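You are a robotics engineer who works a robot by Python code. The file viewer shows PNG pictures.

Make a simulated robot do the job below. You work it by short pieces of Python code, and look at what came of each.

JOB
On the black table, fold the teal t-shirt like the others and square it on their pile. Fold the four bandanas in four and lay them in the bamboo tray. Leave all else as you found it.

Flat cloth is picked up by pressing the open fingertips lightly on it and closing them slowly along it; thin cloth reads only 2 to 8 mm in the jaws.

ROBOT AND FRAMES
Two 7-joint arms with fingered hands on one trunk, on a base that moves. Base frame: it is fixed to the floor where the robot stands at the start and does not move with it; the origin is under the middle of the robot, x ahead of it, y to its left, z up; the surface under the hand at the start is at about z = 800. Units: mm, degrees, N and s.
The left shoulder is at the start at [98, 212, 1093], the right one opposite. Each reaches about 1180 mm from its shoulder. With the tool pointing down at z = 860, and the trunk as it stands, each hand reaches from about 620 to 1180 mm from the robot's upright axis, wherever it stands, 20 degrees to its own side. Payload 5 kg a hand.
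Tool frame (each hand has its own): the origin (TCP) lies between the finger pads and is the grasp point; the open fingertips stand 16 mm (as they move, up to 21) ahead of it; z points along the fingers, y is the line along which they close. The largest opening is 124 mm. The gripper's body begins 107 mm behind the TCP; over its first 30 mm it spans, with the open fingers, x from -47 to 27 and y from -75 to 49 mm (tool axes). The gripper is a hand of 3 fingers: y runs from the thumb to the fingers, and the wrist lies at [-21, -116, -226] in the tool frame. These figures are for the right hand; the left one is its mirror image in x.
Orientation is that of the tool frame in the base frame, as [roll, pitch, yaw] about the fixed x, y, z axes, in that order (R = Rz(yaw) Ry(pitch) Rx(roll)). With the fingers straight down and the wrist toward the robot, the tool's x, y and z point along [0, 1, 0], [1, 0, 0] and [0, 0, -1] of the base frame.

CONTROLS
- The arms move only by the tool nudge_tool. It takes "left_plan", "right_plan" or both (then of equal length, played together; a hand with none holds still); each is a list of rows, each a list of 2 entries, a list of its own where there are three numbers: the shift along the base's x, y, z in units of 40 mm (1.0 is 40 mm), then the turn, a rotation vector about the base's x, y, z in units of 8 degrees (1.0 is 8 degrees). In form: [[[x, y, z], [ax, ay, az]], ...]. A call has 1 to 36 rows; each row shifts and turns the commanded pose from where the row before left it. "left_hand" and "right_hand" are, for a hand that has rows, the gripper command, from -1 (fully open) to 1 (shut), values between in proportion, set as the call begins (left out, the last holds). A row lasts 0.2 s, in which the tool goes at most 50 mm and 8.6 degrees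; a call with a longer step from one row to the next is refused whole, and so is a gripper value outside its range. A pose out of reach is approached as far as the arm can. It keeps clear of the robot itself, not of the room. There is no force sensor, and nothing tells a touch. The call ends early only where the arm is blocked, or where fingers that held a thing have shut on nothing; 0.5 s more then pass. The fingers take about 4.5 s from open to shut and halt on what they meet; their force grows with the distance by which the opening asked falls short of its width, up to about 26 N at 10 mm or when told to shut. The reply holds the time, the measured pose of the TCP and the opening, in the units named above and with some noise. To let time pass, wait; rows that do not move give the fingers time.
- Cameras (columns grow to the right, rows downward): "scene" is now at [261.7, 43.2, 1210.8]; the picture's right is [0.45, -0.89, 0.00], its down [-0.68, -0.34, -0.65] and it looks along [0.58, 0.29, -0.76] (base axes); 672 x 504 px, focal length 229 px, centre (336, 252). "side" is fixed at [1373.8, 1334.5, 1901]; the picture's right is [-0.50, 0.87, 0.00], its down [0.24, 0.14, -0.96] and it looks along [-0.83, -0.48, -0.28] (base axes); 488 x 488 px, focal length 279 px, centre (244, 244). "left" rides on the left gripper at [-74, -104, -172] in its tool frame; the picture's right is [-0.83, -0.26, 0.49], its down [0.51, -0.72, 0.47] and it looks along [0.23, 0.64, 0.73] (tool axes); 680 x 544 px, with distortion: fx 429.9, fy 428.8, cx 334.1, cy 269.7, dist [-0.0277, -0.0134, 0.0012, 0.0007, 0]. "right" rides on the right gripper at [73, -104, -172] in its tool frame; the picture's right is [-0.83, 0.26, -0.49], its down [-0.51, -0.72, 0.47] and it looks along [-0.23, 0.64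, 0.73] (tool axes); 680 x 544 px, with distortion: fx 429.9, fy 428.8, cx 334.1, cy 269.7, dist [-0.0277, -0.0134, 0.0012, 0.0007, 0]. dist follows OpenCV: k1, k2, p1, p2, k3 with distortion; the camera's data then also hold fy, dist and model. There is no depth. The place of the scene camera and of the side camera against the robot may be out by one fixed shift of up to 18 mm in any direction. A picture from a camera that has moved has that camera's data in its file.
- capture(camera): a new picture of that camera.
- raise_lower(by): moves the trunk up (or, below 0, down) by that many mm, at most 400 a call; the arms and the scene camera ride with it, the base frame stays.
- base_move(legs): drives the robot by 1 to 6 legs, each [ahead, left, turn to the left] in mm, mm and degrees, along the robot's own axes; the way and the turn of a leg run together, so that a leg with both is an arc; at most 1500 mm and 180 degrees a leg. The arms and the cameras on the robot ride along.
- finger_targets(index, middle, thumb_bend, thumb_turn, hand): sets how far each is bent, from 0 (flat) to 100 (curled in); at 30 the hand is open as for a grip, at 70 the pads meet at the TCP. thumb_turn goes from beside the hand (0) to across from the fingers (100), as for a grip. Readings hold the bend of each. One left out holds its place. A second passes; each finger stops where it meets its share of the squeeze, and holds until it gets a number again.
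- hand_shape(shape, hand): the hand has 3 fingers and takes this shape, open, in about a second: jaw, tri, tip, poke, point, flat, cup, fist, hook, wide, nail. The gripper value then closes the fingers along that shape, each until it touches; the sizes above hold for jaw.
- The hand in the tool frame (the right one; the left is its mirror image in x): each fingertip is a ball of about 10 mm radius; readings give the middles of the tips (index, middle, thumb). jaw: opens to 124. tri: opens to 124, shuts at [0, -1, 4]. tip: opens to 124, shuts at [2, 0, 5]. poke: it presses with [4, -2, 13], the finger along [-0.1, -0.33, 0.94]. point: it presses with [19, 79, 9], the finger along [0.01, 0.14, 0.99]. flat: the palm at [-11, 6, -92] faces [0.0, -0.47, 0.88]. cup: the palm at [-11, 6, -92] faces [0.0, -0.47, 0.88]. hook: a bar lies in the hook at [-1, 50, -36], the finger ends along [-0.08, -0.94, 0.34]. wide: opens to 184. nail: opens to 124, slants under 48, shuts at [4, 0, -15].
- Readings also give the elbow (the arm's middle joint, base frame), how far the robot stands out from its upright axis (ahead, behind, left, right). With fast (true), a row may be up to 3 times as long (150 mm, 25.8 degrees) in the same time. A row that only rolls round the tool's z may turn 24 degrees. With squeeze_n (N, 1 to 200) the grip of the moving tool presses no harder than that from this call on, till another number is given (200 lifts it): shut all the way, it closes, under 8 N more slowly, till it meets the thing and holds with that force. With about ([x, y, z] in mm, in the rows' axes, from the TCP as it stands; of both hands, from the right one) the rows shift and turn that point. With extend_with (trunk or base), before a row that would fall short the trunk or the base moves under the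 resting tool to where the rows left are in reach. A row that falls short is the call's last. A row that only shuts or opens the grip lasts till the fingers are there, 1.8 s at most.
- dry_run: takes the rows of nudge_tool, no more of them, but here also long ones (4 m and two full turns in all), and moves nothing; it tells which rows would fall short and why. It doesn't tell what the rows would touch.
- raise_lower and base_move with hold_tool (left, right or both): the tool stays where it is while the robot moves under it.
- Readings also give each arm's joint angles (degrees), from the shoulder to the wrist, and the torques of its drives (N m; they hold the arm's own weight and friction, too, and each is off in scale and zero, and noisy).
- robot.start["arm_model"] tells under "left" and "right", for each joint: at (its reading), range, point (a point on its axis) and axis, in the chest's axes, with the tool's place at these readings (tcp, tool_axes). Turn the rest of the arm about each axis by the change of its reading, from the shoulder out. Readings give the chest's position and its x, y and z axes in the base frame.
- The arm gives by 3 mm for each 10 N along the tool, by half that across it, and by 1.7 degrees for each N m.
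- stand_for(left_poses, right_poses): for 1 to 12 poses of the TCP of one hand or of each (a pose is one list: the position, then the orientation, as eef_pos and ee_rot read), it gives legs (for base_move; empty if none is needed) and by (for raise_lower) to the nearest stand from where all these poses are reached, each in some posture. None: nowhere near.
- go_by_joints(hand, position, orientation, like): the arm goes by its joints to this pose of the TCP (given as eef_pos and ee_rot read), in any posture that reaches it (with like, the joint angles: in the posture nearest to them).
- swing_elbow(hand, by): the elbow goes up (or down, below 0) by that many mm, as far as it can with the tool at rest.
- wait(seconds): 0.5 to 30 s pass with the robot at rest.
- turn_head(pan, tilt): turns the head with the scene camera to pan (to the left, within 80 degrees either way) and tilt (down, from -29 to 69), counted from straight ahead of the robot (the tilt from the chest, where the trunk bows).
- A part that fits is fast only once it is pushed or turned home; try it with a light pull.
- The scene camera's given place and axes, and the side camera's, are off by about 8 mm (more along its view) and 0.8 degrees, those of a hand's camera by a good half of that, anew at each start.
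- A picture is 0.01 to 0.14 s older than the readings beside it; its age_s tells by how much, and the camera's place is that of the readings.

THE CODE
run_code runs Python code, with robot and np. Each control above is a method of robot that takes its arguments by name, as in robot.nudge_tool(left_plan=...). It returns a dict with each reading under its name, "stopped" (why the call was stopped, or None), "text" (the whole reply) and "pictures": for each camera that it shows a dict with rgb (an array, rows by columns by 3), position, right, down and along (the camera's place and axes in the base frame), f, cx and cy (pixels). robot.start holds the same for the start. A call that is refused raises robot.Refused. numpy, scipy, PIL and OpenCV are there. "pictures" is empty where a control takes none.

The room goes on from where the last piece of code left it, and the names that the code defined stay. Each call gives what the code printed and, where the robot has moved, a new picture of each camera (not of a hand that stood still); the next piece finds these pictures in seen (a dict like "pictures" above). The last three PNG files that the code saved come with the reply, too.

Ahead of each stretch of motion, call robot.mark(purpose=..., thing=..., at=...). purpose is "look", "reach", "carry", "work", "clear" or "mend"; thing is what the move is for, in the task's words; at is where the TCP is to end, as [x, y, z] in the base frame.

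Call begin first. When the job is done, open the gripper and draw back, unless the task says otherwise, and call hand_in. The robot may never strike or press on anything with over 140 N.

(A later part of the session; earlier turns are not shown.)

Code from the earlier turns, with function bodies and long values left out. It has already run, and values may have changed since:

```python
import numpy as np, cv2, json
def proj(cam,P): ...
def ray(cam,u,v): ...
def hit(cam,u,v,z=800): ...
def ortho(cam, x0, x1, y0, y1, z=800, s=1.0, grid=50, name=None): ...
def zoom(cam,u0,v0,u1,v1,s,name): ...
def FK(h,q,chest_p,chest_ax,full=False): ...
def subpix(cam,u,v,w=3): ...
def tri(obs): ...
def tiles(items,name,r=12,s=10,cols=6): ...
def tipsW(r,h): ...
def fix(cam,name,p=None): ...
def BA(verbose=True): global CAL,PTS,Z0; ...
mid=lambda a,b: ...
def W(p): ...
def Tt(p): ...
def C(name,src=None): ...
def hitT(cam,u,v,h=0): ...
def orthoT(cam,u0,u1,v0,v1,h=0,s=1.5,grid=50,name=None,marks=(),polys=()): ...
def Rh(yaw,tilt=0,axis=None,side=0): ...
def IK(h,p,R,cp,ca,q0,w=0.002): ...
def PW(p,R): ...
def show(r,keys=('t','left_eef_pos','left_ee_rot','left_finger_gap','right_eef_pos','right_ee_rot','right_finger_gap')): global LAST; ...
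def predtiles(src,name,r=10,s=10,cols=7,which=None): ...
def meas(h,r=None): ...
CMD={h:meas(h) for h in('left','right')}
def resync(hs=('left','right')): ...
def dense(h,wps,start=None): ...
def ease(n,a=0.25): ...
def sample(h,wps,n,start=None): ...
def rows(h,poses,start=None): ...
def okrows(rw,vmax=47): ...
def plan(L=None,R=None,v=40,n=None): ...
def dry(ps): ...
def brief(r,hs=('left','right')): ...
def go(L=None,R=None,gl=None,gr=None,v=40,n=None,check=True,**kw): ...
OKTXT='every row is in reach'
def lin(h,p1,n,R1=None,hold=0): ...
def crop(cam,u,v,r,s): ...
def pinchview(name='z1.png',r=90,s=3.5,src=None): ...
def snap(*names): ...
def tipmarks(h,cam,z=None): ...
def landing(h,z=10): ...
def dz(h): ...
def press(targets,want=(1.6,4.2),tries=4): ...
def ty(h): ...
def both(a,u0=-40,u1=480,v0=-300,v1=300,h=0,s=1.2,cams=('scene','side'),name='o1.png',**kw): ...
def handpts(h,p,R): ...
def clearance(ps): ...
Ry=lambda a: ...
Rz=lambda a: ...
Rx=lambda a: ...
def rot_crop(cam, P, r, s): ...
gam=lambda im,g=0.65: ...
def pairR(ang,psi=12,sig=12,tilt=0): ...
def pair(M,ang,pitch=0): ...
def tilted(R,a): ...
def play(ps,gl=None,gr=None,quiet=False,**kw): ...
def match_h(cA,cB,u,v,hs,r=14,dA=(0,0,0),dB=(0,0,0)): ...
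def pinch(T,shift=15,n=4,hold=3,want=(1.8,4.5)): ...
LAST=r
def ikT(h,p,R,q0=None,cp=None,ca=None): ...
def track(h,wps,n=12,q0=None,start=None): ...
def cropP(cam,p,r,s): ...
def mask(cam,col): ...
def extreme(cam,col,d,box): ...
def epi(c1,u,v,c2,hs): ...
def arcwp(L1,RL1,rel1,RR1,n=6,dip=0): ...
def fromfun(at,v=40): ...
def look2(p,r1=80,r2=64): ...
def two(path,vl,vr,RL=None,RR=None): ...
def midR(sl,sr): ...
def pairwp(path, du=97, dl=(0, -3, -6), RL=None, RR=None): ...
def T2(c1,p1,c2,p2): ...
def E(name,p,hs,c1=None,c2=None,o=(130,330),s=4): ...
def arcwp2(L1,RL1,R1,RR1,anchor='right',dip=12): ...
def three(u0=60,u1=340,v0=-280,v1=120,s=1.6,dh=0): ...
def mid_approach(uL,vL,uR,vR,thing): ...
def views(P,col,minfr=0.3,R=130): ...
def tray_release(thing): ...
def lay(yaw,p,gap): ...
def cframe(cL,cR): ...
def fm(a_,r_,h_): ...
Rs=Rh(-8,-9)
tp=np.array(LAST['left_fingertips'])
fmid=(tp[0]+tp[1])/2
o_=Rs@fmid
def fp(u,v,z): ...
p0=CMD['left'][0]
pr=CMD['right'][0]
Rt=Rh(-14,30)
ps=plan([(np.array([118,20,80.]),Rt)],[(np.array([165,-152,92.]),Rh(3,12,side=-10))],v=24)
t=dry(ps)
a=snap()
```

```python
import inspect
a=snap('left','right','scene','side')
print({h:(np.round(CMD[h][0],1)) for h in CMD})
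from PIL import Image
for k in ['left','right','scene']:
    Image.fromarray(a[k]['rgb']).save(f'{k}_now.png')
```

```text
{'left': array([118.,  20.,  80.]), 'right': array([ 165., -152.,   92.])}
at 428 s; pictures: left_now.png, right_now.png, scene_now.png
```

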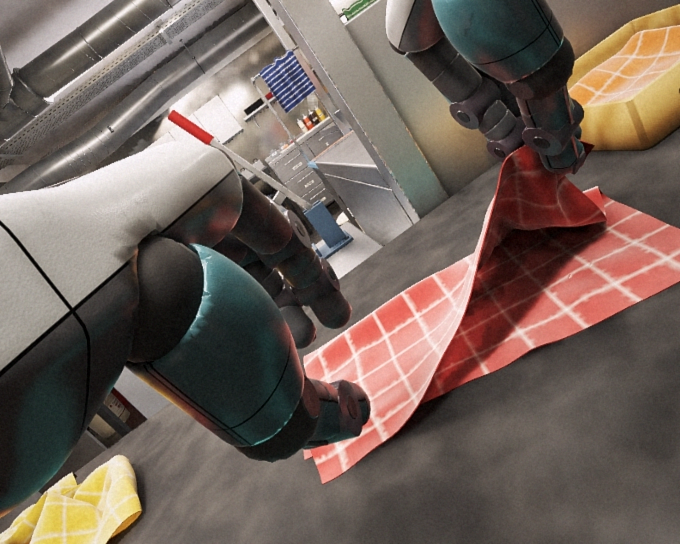

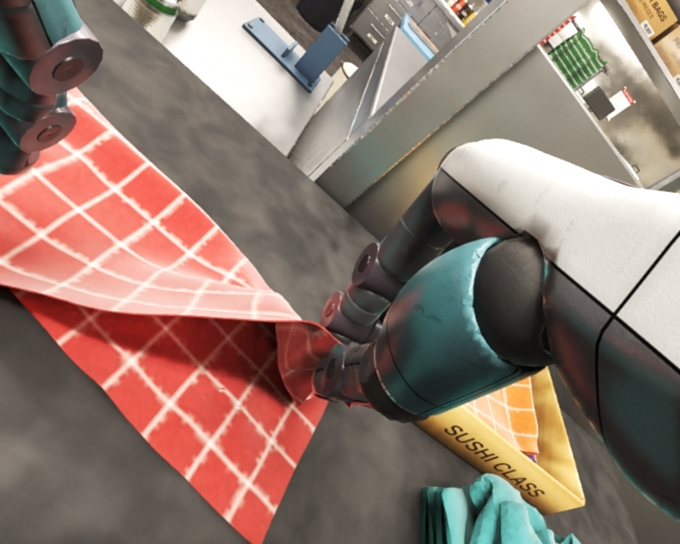

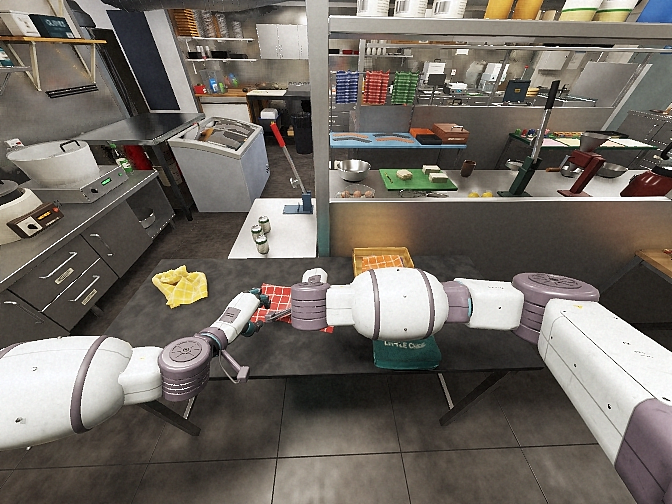

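```python
cl=C('left',a);cr=C('right',a);cs=C('scene',a);cd=C('side',a)
print(type(cl), cl.keys() if hasattr(cl,'keys') else '')
for (u,v) in [(323,483),(360,458),(395,435),(420,402),(432,380),(445,355),(458,325),(470,290),(480,250),(490,215)]:
    print((u,v))
    try:
        print(epi(cl,u,v,cr,[0,10,20,30,45,60]))
    except Exception as e: print(e)
im=Image.fromarray(a['right']['rgb']).crop((0,200,360,440)).resize((1080,720),Image.LANCZOS); im.save('r_c.png')
im=Image.fromarray(a['left']['rgb']).crop((290,130,650,500)).resize((1008,1036),Image.LANCZOS); im.save('l_c.png')
```

```text
<class 'dict'> dict_keys(['position', 'right', 'down', 'along', 'f', 'cx', 'cy', 'fy', 'dist', 'model', 'age_s', 'rgb'])
(323, 483)
[(0, [-187.0, 190.0], [145.0, 76.0, 0.0]), (10, [430234.0, 429070.0], [133.0, 71.0, 10.0]), (20, [430234.0, 429070.0], [121.0, 66.0, 20.0]), (30, [430234.0, 429070.0], [108.0, 62.0, 30.0]), (45, [430234.0, 429070.0], [90.0, 55.0, 45.0]), (60, [430234.0, 429070.0], [72.0, 47.0, 60.0])]
(360, 458)
[(0, [-136.0, 230.0], [145.0, 48.0, 0.0]), (10, [-154.0, 237.0], [132.0, 45.0, 10.0]), (20, [-174.0, 246.0], [120.0, 42.0, 20.0]), (30, [-196.0, 256.0], [108.0, 39.0, 30.0]), (45, [430234.0, 429070.0], [89.0, 34.0, 45.0]), (60, [430234.0, 429070.0], [71.0, 29.0, 60.0])]
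(395, 435)
[(0, [-85.0, 267.0], [143.0, 22.0, 0.0]), (10, [-103.0, 275.0], [131.0, 21.0, 10.0]), (20, [-124.0, 284.0], [119.0, 19.0, 20.0]), (30, [-148.0, 295.0], [107.0, 17.0, 30.0]), (45, [-189.0, 315.0], [88.0, 15.0, 45.0]), (60, [430234.0, 429070.0], [70.0, 12.0, 60.0])]
(420, 402)
[(0, [-17.0, 283.0], [155.0, -2.0, 0.0]), (10, [-34.0, 290.0], [142.0, -2.0, 10.0]), (20, [-53.0, 299.0], [129.0, -2.0, 20.0]), (30, [-75.0, 310.0], [116.0, -3.0, 30.0]), (45, [-115.0, 330.0], [97.0, -3.0, 45.0]), (60, [-167.0, 356.0], [78.0, -4.0, 60.0])]
(432, 380)
[(0, [27.0, 286.0], [166.0, -16.0, 0.0]), (10, [12.0, 294.0], [153.0, -16.0, 10.0]), (20, [-6.0, 302.0], [139.0, -15.0, 20.0]), (30, [-26.0, 312.0], [126.0, -15.0, 30.0]), (45, [-64.0, 331.0], [105.0, -14.0, 45.0]), (60, [-115.0, 357.0], [85.0, -13.0, 60.0])]
(445, 355)
[(0, [75.0, 289.0], [180.0, -34.0, 0.0]), (10, [61.0, 296.0], [166.0, -32.0, 10.0]), (20, [46.0, 304.0], [152.0, -31.0, 20.0]), (30, [28.0, 313.0], [137.0, -29.0, 30.0]), (45, [-7.0, 331.0], [116.0, -27.0, 45.0]), (60, [-53.0, 355.0], [95.0, -25.0, 60.0])]
(458, 325)
[(0, [130.0, 289.0], [201.0, -56.0, 0.0]), (10, [119.0, 295.0], [185.0, -53.0, 10.0]), (20, [105.0, 303.0], [170.0, -51.0, 20.0]), (30, [90.0, 311.0], [154.0, -48.0, 30.0]), (45, [60.0, 327.0], [131.0, -44.0, 45.0]), (60, [21.0, 349.0], [108.0, -40.0, 60.0])]
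(470, 290)
[(0, [191.0, 285.0], [231.0, -85.0, 0.0]), (10, [182.0, 291.0], [214.0, -80.0, 10.0]), (20, [171.0, 297.0], [197.0, -76.0, 20.0]), (30, [158.0, 304.0], [180.0, -72.0, 30.0]), (45, [135.0, 318.0], [154.0, -65.0, 45.0]), (60, [103.0, 337.0], [128.0, -59.0, 60.0])]
(480, 250)
[(0, [257.0, 277.0], [278.0, -123.0, 0.0]), (10, [250.0, 281.0], [258.0, -117.0, 10.0]), (20, [241.0, 286.0], [239.0, -110.0, 20.0]), (30, [232.0, 292.0], [219.0, -104.0, 30.0]), (45, [214.0, 304.0], [189.0, -94.0, 45.0]), (60, [190.0, 319.0], [159.0, -84.0, 60.0])]
(490, 215)
[(0, [311.0, 271.0], [329.0, -167.0, 0.0]), (10, [305.0, 275.0], [306.0, -158.0, 10.0]), (20, [299.0, 279.0], [283.0, -149.0, 20.0]), (30, [291.0, 284.0], [261.0, -140.0, 30.0]), (45, [278.0, 294.0], [227.0, -126.0, 45.0]), (60, [259.0, 307.0], [193.0, -113.0, 60.0])]
at 428 s; pictures: r_c.png, l_c.png
```

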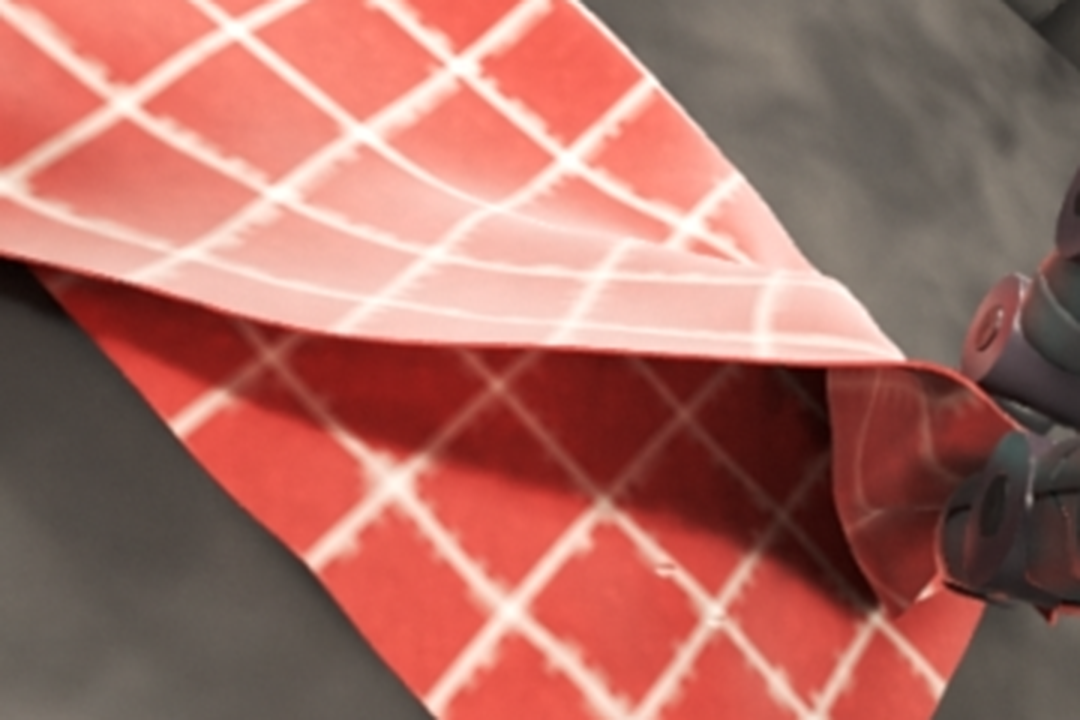

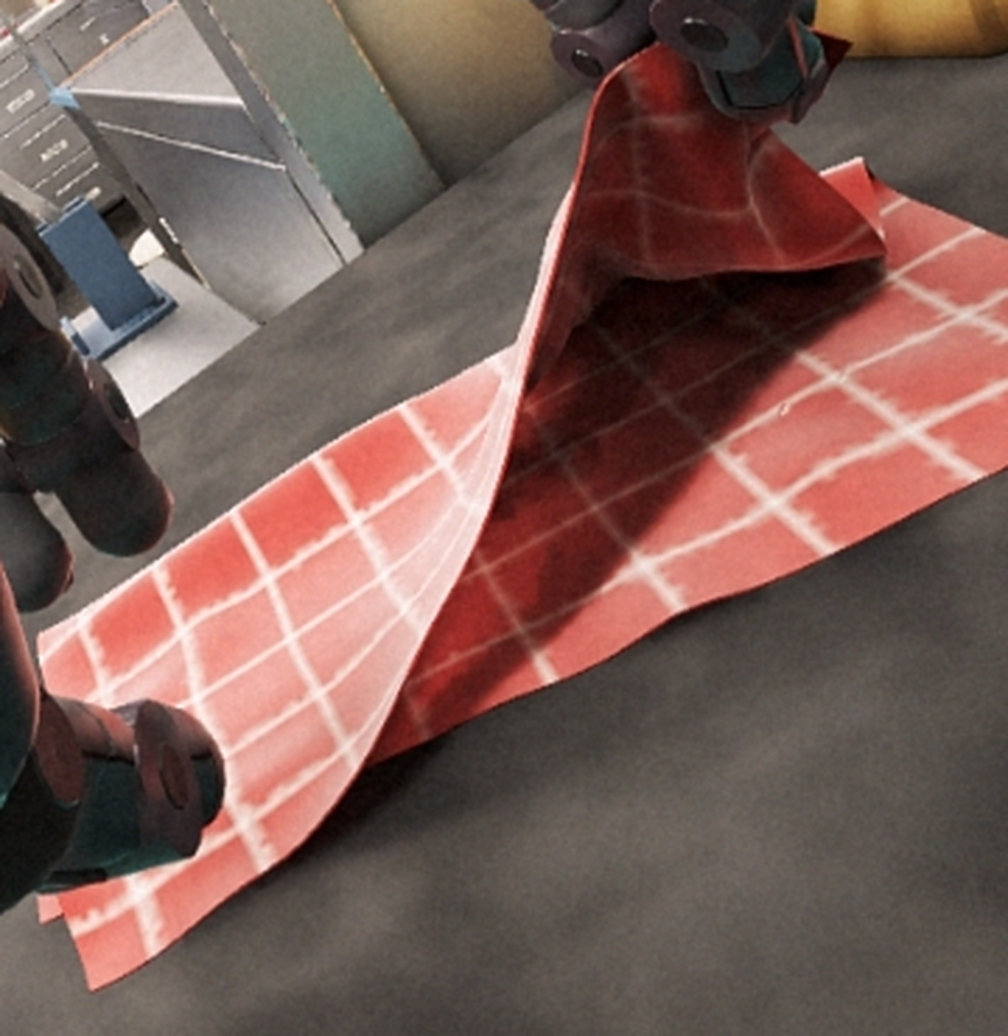

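```python
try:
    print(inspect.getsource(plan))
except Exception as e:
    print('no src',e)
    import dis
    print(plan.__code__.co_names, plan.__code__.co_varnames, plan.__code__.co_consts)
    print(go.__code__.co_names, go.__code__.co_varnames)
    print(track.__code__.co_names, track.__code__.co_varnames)
Rt=Rh(-14,35)
print(np.round(Rt,2))
def thumb_off(R,gap=31): return R@np.array([0,-(gap+21)/2,4.])
print(thumb_off(Rt))
to=thumb_off(Rt)
wps=[(np.array([122,-50,16.])-to,Rt),(np.array([150,-60,11.5])-to,Rt),(np.array([178,-60,11.])-to,Rt)]
ps=plan(L=wps,v=25)
print(type(ps), {k:len(v) for k,v in ps.items()} if isinstance(ps,dict) else len(ps))
print(clearance(ps))
print(dry(ps))
```

```text
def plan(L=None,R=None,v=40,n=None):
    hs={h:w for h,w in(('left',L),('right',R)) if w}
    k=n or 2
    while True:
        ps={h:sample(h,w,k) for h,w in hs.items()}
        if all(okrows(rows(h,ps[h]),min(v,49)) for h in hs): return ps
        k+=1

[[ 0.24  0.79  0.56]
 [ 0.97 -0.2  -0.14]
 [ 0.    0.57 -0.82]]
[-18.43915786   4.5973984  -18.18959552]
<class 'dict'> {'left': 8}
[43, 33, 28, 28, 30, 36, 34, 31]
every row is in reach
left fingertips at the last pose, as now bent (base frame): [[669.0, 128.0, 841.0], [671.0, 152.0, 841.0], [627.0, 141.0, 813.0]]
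at 428 s; pictures: scene, side
```

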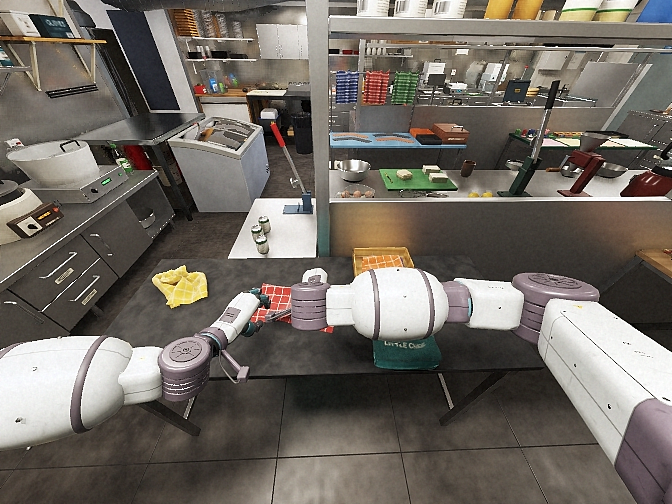

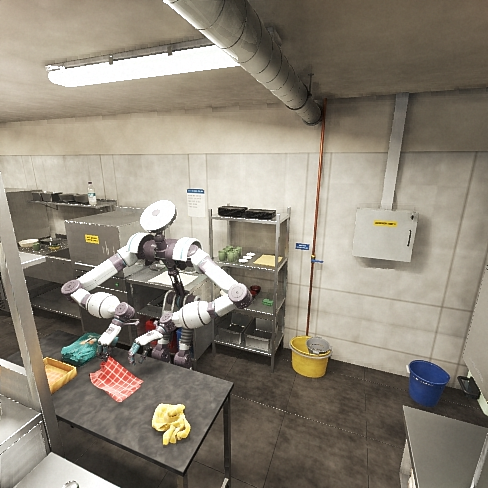

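```python
robot.mark(purpose='mend',thing='red bandana, upper edge',at=list(W(wps[-1][0])))
r=go(L=wps,v=25)
a=snap('left','right','side')
```

```text
t429.9 left T [196.5 -64.9  29.4] dev [ 0.  -0.3  0.2] [-0.   0.2 -0. ] gap 31.4 bend [60.0, 60.0, 60.0, 100.0] tips [[217.3, -79.4, 39.2], [222.9, -55.9, 39.5], [178.1, -60.8, 12.4]] q [76, 50, -100, 116, -28, -58, 103] elb [-145.  398.  321.]
at 430 s; pictures: scene, left, side
```

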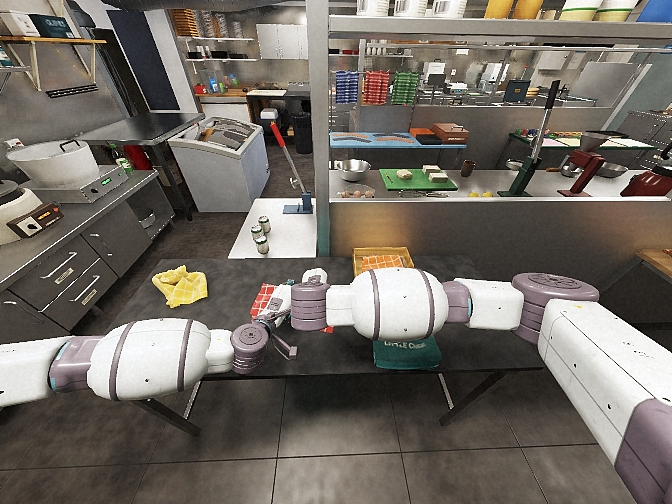

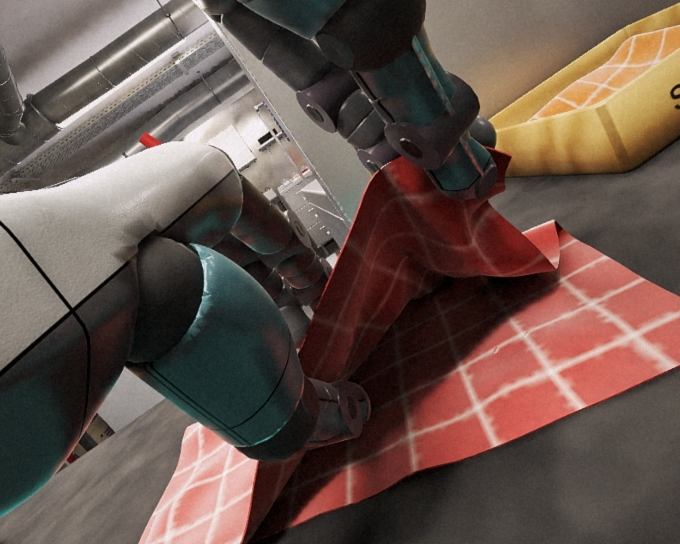

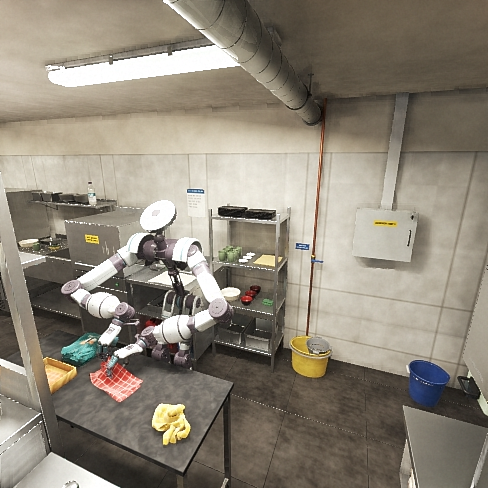

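```python
wps=[(np.array([181,-20,12.])-to,Rt),(np.array([177,10,13.])-to,Rt),(np.array([174,32,14.])-to,Rt)]
robot.mark(purpose='mend',thing='red bandana, upper left corner',at=list(W(wps[-1][0])))
r=go(L=wps,v=18)
a=snap('left','right','side','scene')
o=look2(np.array([180,40,15.]),50,40);print(o)
Image.fromarray(a['right']['rgb']).save('r_now.png')
```

```text
t431.9 left T [192.1  27.5  33. ] dev [-0.3  0.   0.8] [-0.1  0.1 -0. ] gap 31.4 bend [60.0, 60.0, 60.0, 100.0] tips [[212.9, 12.9, 42.9], [218.5, 36.4, 43.1], [173.7, 31.5, 16.0]] q [76, 60, -100, 118, -33, -50, 108] elb [-199.  452.  358.]
((212, 261), (93, 339))
at 432 s; pictures: scene, left, side, s.png, r_now.png
```

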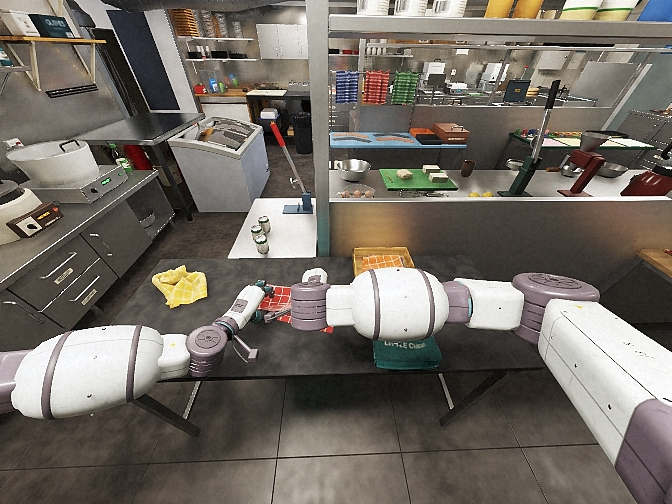

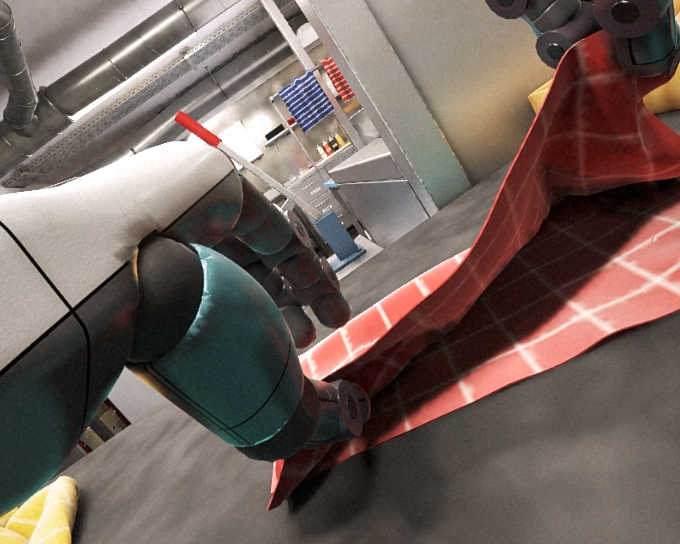

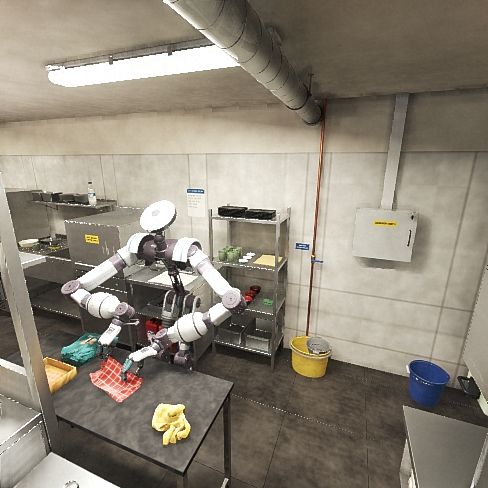

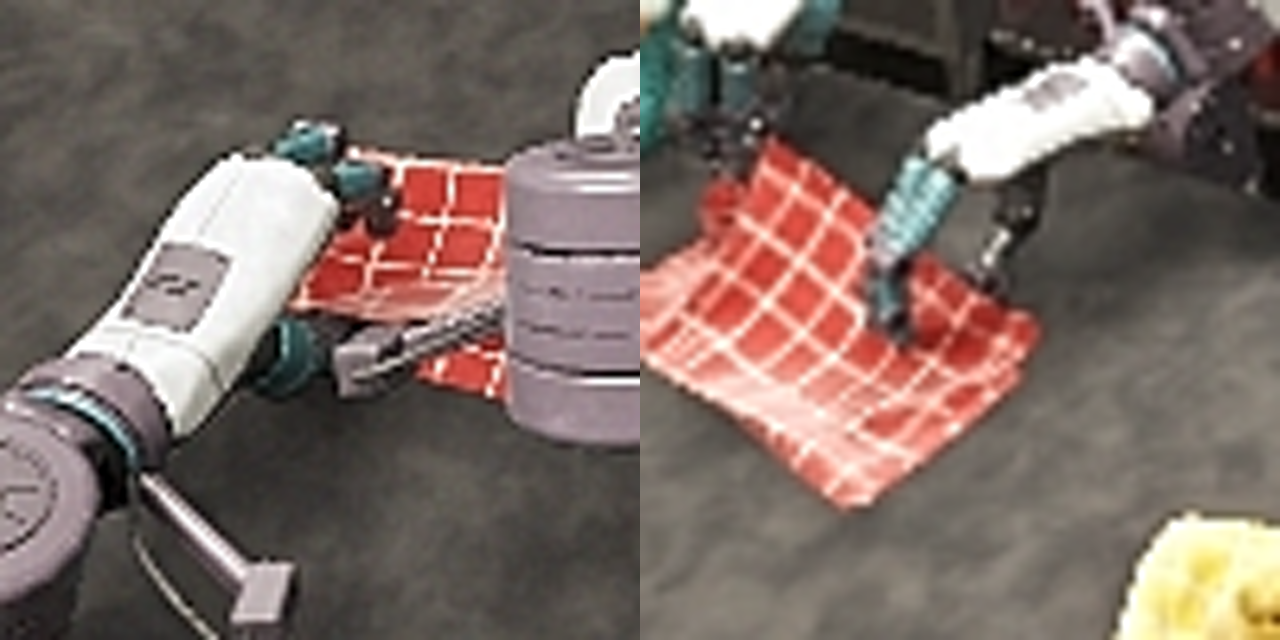

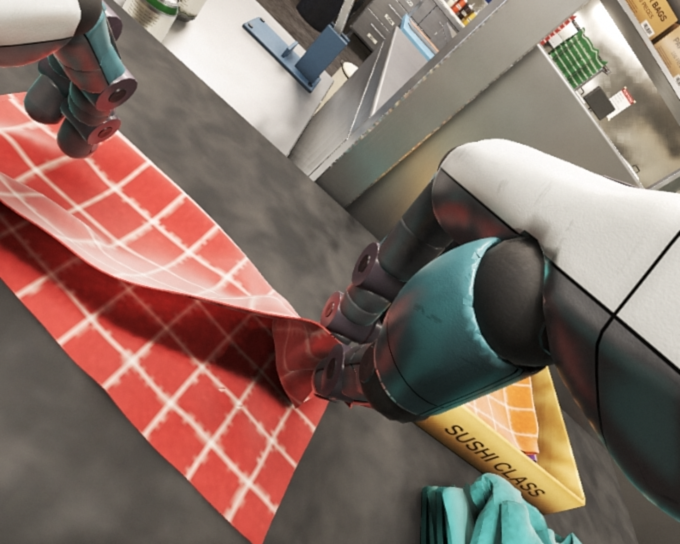

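```python
cl=C('left',a);cr=C('right',a);cs=C('scene',a);cd=C('side',a)
print(T2(cl,(268,509),cd,(93+402/8-0.5,339+325/8-0.5)))
for p in [(268,509),(277,462),(330,380),(380,335),(420,305)]:
    print(p,epi(cl,*p,cr,[5,15,22,28,35,45]))
im=Image.fromarray(a['left']['rgb']).crop((230,280,460,530)).resize((920,1000),Image.LANCZOS)
im=Image.fromarray((255*(np.array(im)/255.)**0.6).astype(np.uint8)); im.save('l_c.png')
```

```text
(array([155.,  81.,   8.]), [1.1, 1.1])
(268, 509) [(5, [-175.0, 157.0], [158.0, 84.0, 5.0]), (15, [-191.0, 168.0], [144.0, 76.0, 15.0]), (22, [430234.0, 429070.0], [133.0, 71.0, 22.0]), (28, [430234.0, 429070.0], [124.0, 66.0, 28.0]), (35, [430234.0, 429070.0], [114.0, 61.0, 35.0]), (45, [430234.0, 429070.0], [99.0, 54.0, 45.0])]
(277, 462) [(5, [-112.0, 137.0], [187.0, 79.0, 5.0]), (15, [-130.0, 147.0], [170.0, 72.0, 15.0]), (22, [-144.0, 156.0], [158.0, 67.0, 22.0]), (28, [-157.0, 164.0], [147.0, 63.0, 28.0]), (35, [-174.0, 175.0], [135.0, 58.0, 35.0]), (45, [430234.0, 429070.0], [117.0, 51.0, 45.0])]
(330, 380) [(5, [21.0, 151.0], [232.0, 40.0, 5.0]), (15, [3.0, 160.0], [211.0, 37.0, 15.0]), (22, [-11.0, 166.0], [196.0, 34.0, 22.0]), (28, [-25.0, 173.0], [183.0, 32.0, 28.0]), (35, [-43.0, 182.0], [168.0, 30.0, 35.0]), (45, [-75.0, 197.0], [146.0, 26.0, 45.0])]
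(380, 335) [(5, [94.0, 186.0], [246.0, 0.0, 5.0]), (15, [77.0, 193.0], [223.0, 0.0, 15.0]), (22, [63.0, 199.0], [207.0, 0.0, 22.0]), (28, [50.0, 205.0], [193.0, 0.0, 28.0]), (35, [32.0, 213.0], [177.0, 1.0, 35.0]), (45, [1.0, 226.0], [155.0, 1.0, 45.0])]
(420, 305) [(5, [140.0, 215.0], [250.0, -32.0, 5.0]), (15, [124.0, 222.0], [227.0, -29.0, 15.0]), (22, [110.0, 228.0], [210.0, -27.0, 22.0]), (28, [97.0, 233.0], [196.0, -25.0, 28.0]), (35, [79.0, 240.0], [180.0, -23.0, 35.0]), (45, [48.0, 253.0], [157.0, -20.0, 45.0])]
at 432 s; pictures: l_c.png
```

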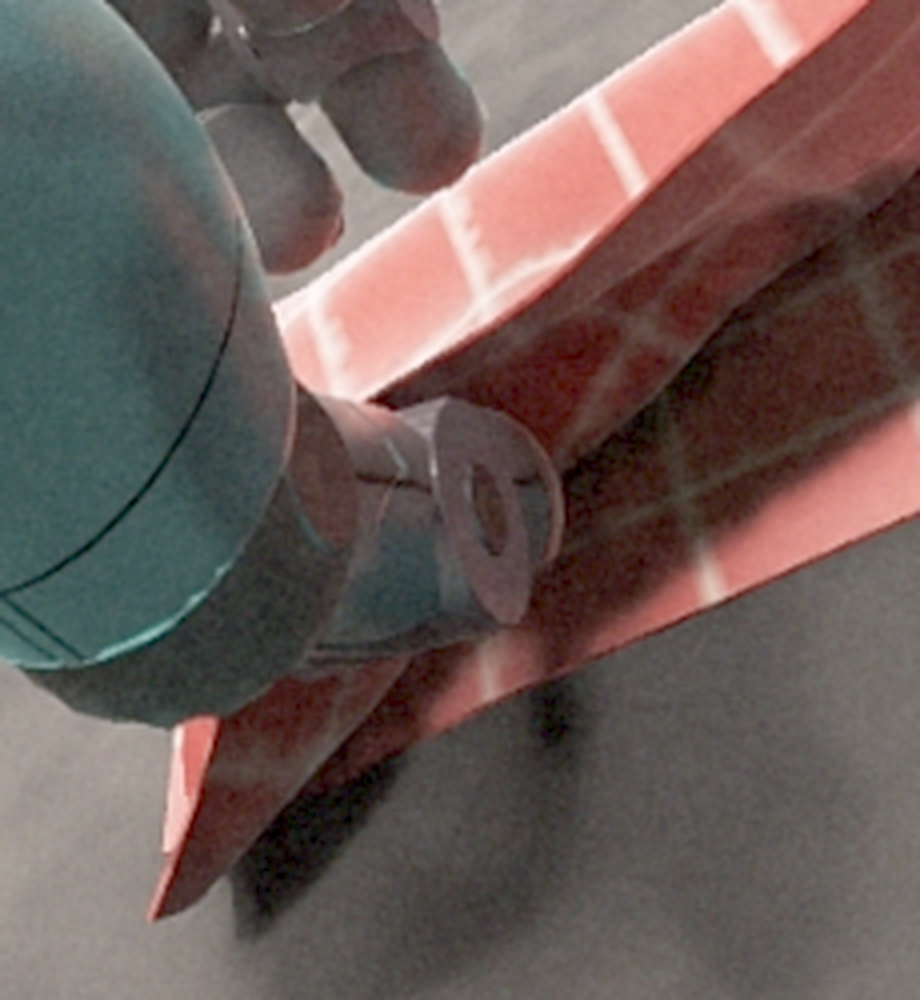

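```python
wps=[(np.array([176,63,14.])-to,Rt)]
robot.mark(purpose='mend',thing='red bandana, upper left corner',at=list(W(wps[-1][0])))
r=go(L=wps,v=12)
a=snap('left','right','side','scene')
o=look2(np.array([180,60,15.]),40,32);print(o)
im=Image.fromarray(a['left']['rgb']).crop((230,280,460,530)).resize((920,1000),Image.LANCZOS)
im=Image.fromarray((255*(np.array(im)/255.)**0.6).astype(np.uint8)); im.save('l_c.png')
```

```text
t433.3 left T [194.2  59.3  32.4] dev [-0.2  0.9  0.2] [-0.   0.2 -0. ] gap 31.4 bend [60.0, 60.0, 60.0, 100.0] tips [[215.0, 44.7, 42.2], [220.6, 68.3, 42.5], [175.8, 63.4, 15.4]] q [75, 63, -99, 117, -35, -46, 110] elb [-218.  465.  367.]
((216, 271), (104, 348))
at 434 s; pictures: scene, left, side, s.png, l_c.png
```

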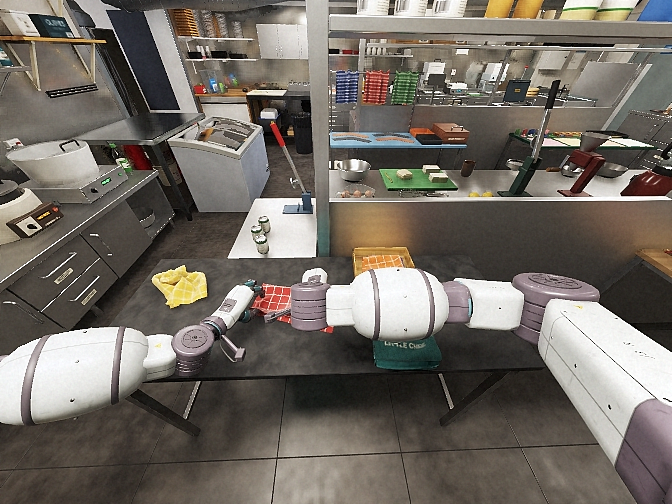

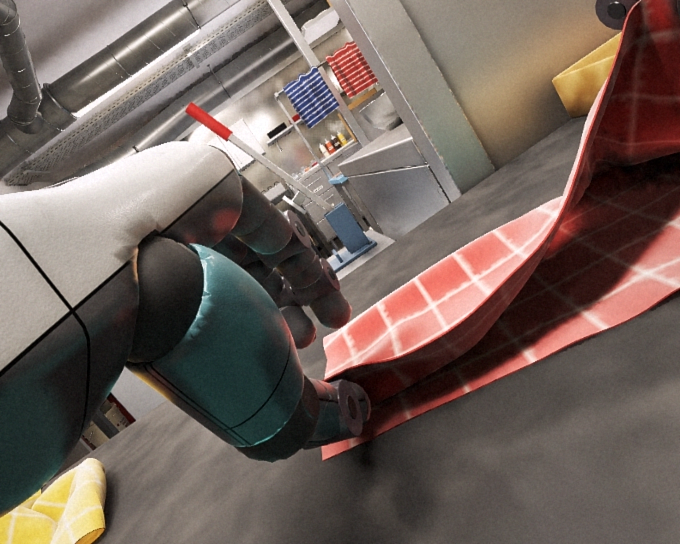

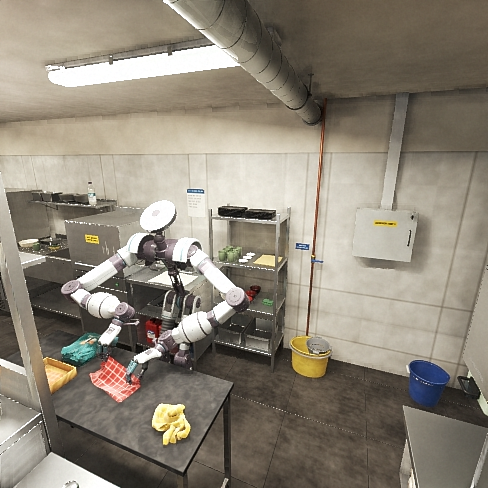

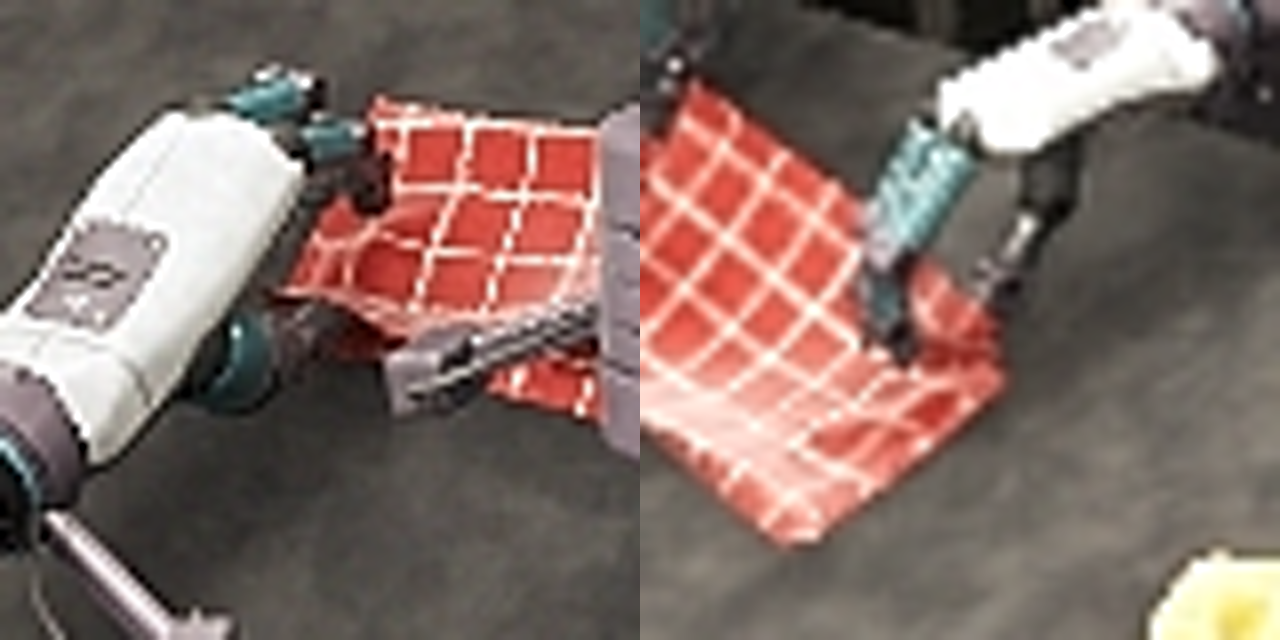

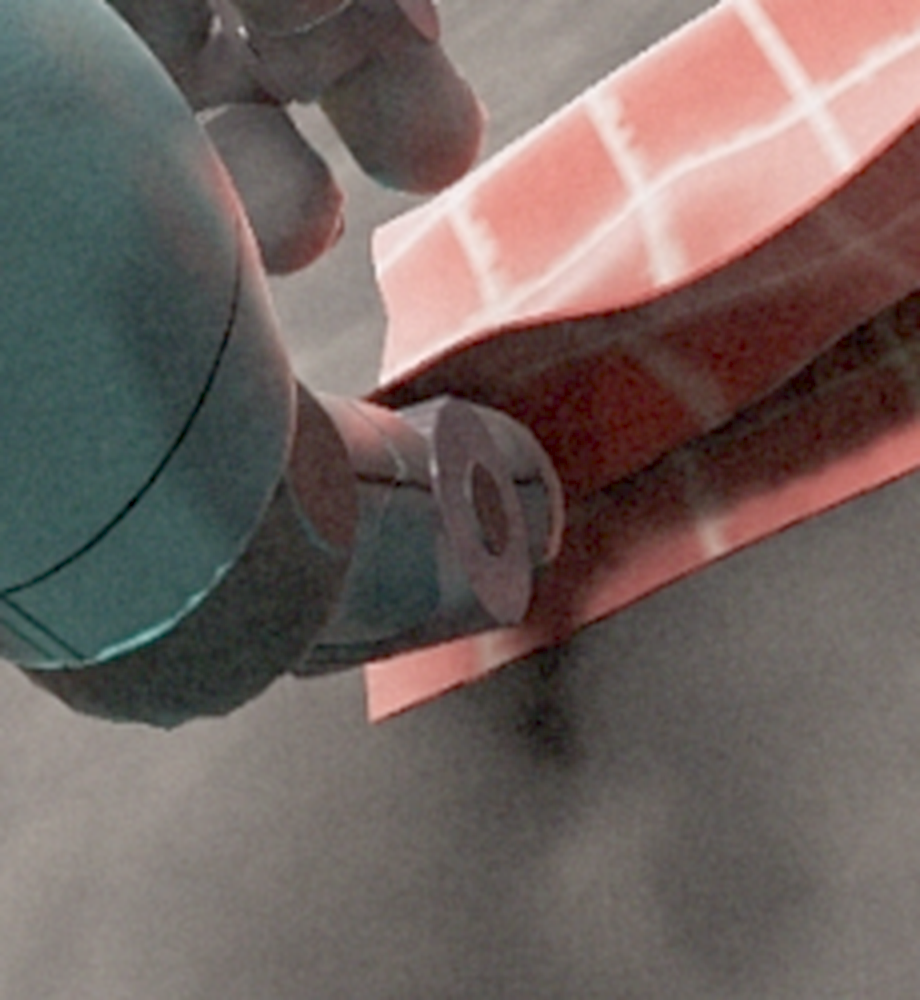

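```python
cl=C('left',a);cr=C('right',a);cs=C('scene',a);cd=C('side',a)
X,e=T2(cs,(249.5,307.1),cd,(139.8,379.7));print(X,e)
p,R=meas('left');print(p,(X-p)@R)
for q in [(325,376),(345,364),(370,358),(400,350)]:
    print(q,[ (Tt(hitT(cl,*q,h=h)) if False else np.round(hitT(cl,*q,h=h))) for h in (25,30,35,40)])
for q in [(249.5,307.1),(255,307.5),(261,309)]:
    print(q,[ np.round(hitT(cs,*q,h=h)) for h in (25,35,45)])
print(proj(cs,W(np.array([175.8,63.4,15.4]))),proj(cd,W(np.array([175.8,63.4,15.4]))))
```

```text
[184.  83.  29.] [3.9, 3.9]
[194.21194119  59.29731782  32.4       ] [ 20.52309618 -14.7768248   -6.17323717]
(325, 376) [array([197.,  66.,  25.]), array([186.,  64.,  30.]), array([175.,  63.,  35.]), array([164.,  61.,  40.])]
(345, 364) [array([196.,  54.,  25.]), array([185.,  53.,  30.]), array([174.,  52.,  35.]), array([163.,  51.,  40.])]
(370, 358) [array([186.,  42.,  25.]), array([175.,  41.,  30.]), array([165.,  41.,  35.]), array([154.,  40.,  40.])]
(400, 350) [array([175.,  28.,  25.]), array([165.,  28.,  30.]), array([155.,  29.,  35.]), array([145.,  29.,  40.])]
(249.5, 307.1) [array([190.,  82.,  25.]), array([183.,  78.,  35.]), array([176.,  74.,  45.])]
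(255, 307.5) [array([188.,  63.,  25.]), array([181.,  60.,  35.]), array([174.,  56.,  45.])]
(261, 309) [array([182.,  42.,  25.]), array([175.,  39.,  35.]), array([168.,  36.,  45.])]
[254.73987656 312.37460622] [137.41935294 379.79205506]
at 434 s; pictures: none, as the robot has not moved
```

```python
p,R=CMD['left']
p1=p+R@np.array([0,-11,4.5])
robot.mark(purpose='mend',thing='red bandana, upper left corner',at=list(W(p1)))
r=play({'left':lin('left',p1,3,hold=3)},1,None)
a=snap('left','right','side','scene')
o=look2(np.array([180,60,15.]),40,32);print(o)
im=Image.fromarray(a['left']['rgb']).crop((230,280,460,530)).resize((920,1000),Image.LANCZOS)
im=Image.fromarray((255*(np.array(im)/255.)**0.6).astype(np.uint8)); im.save('l_c.png')
```

```text
t435.3 left T [188.4  60.3  22.9] dev [0.2 0.3 0.7] [-0.1  0.1 -0. ] gap 0.0 bend [70.0, 71.0, 70.0, 100.0] tips [[192.9, 49.9, 21.2], [199.5, 74.0, 22.1], [180.0, 62.4, 12.0]] q [74, 63, -100, 116, -36, -46, 111] elb [-219.  464.  365.]
((216, 271), (104, 348))
at 436 s; pictures: scene, left, side, s.png, l_c.png
```

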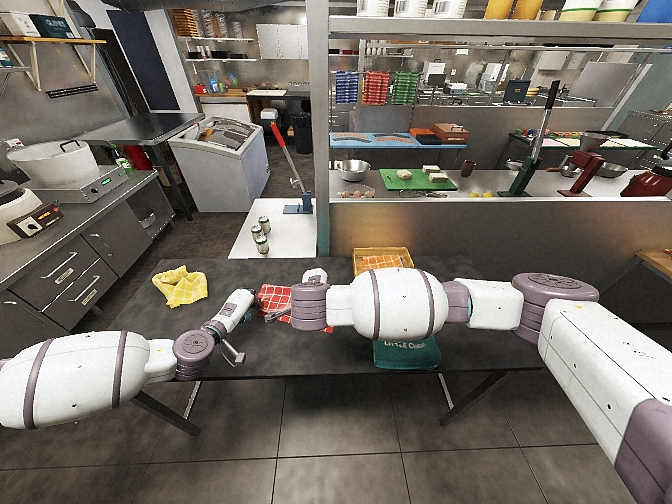

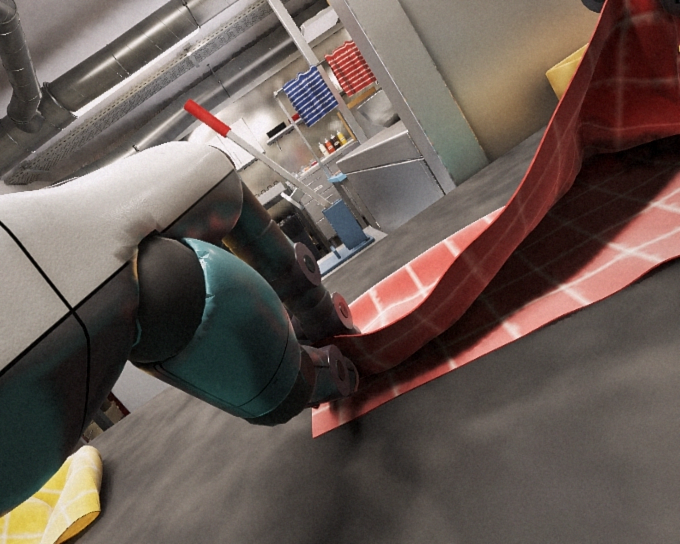

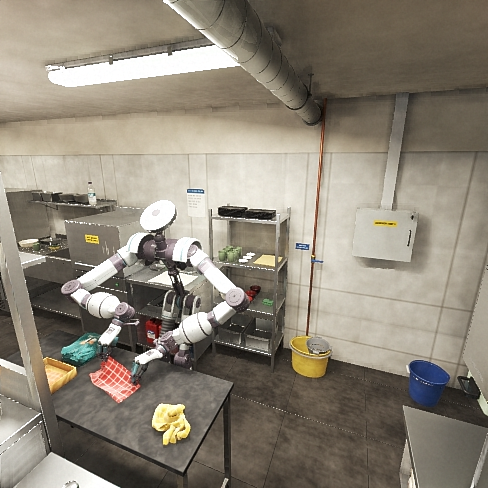

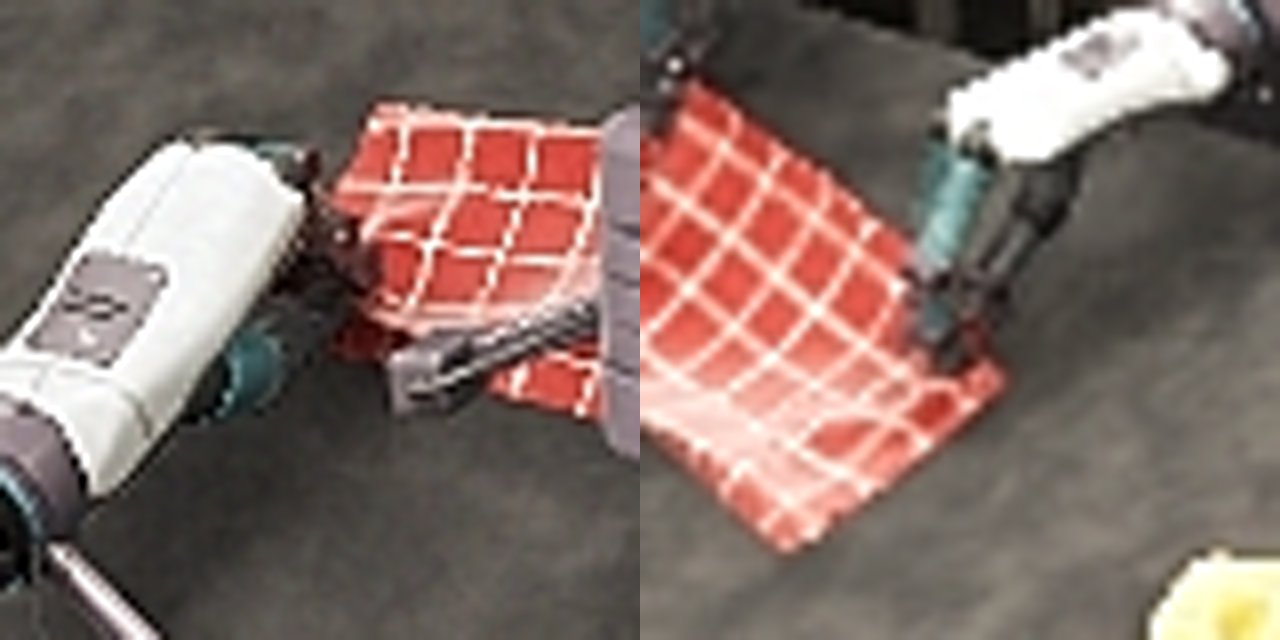

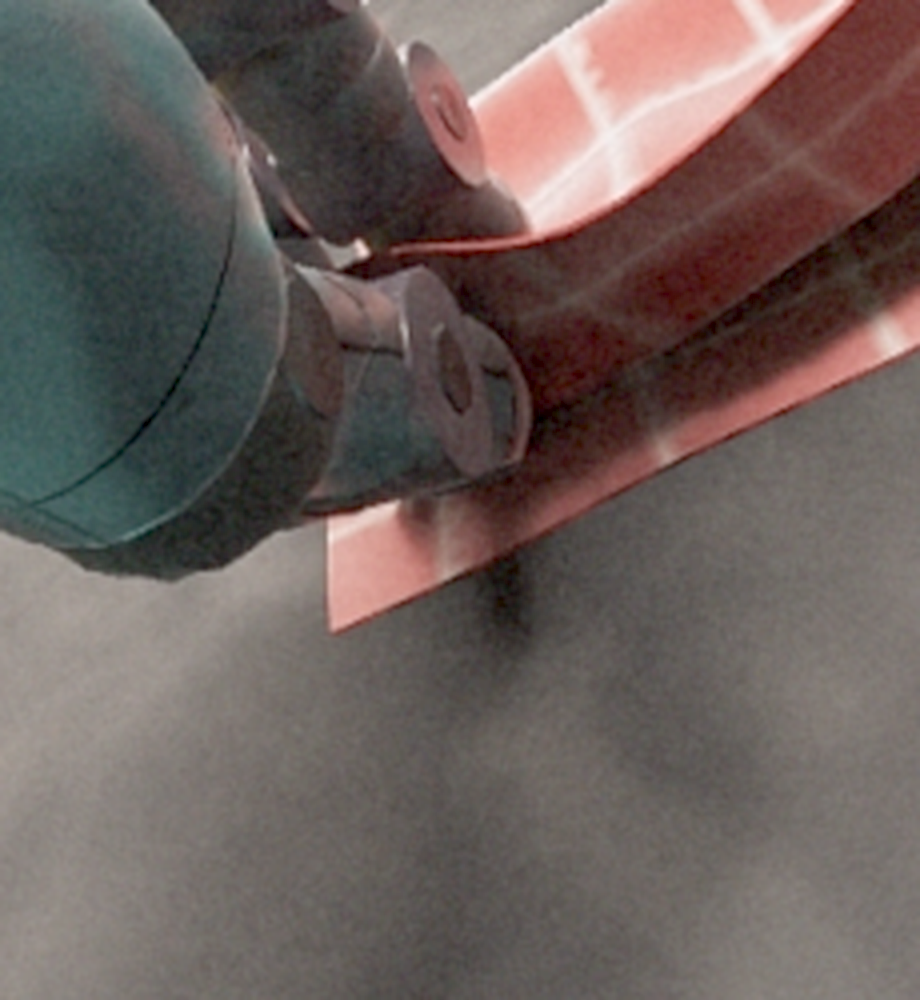

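```python
three(60,360,-260,130,1.6)
cl=C('left',a);cr=C('right',a);cs=C('scene',a);cd=C('side',a)
print('BL',hitT(cl,312.5,437.5,-4),hitT(cl,312.5,437.5,0))
Image.fromarray(orthoT(cd,60,360,-260,130,h=0,s=2)).save('o2.png')
Image.fromarray(a['right']['rgb']).save('r_now.png')
```

```text
BL [182.24436813  89.17031826  -4.        ] [175.21087872  87.1307741    0.        ]
at 436 s; pictures: o1.png, o2.png, r_now.png
```

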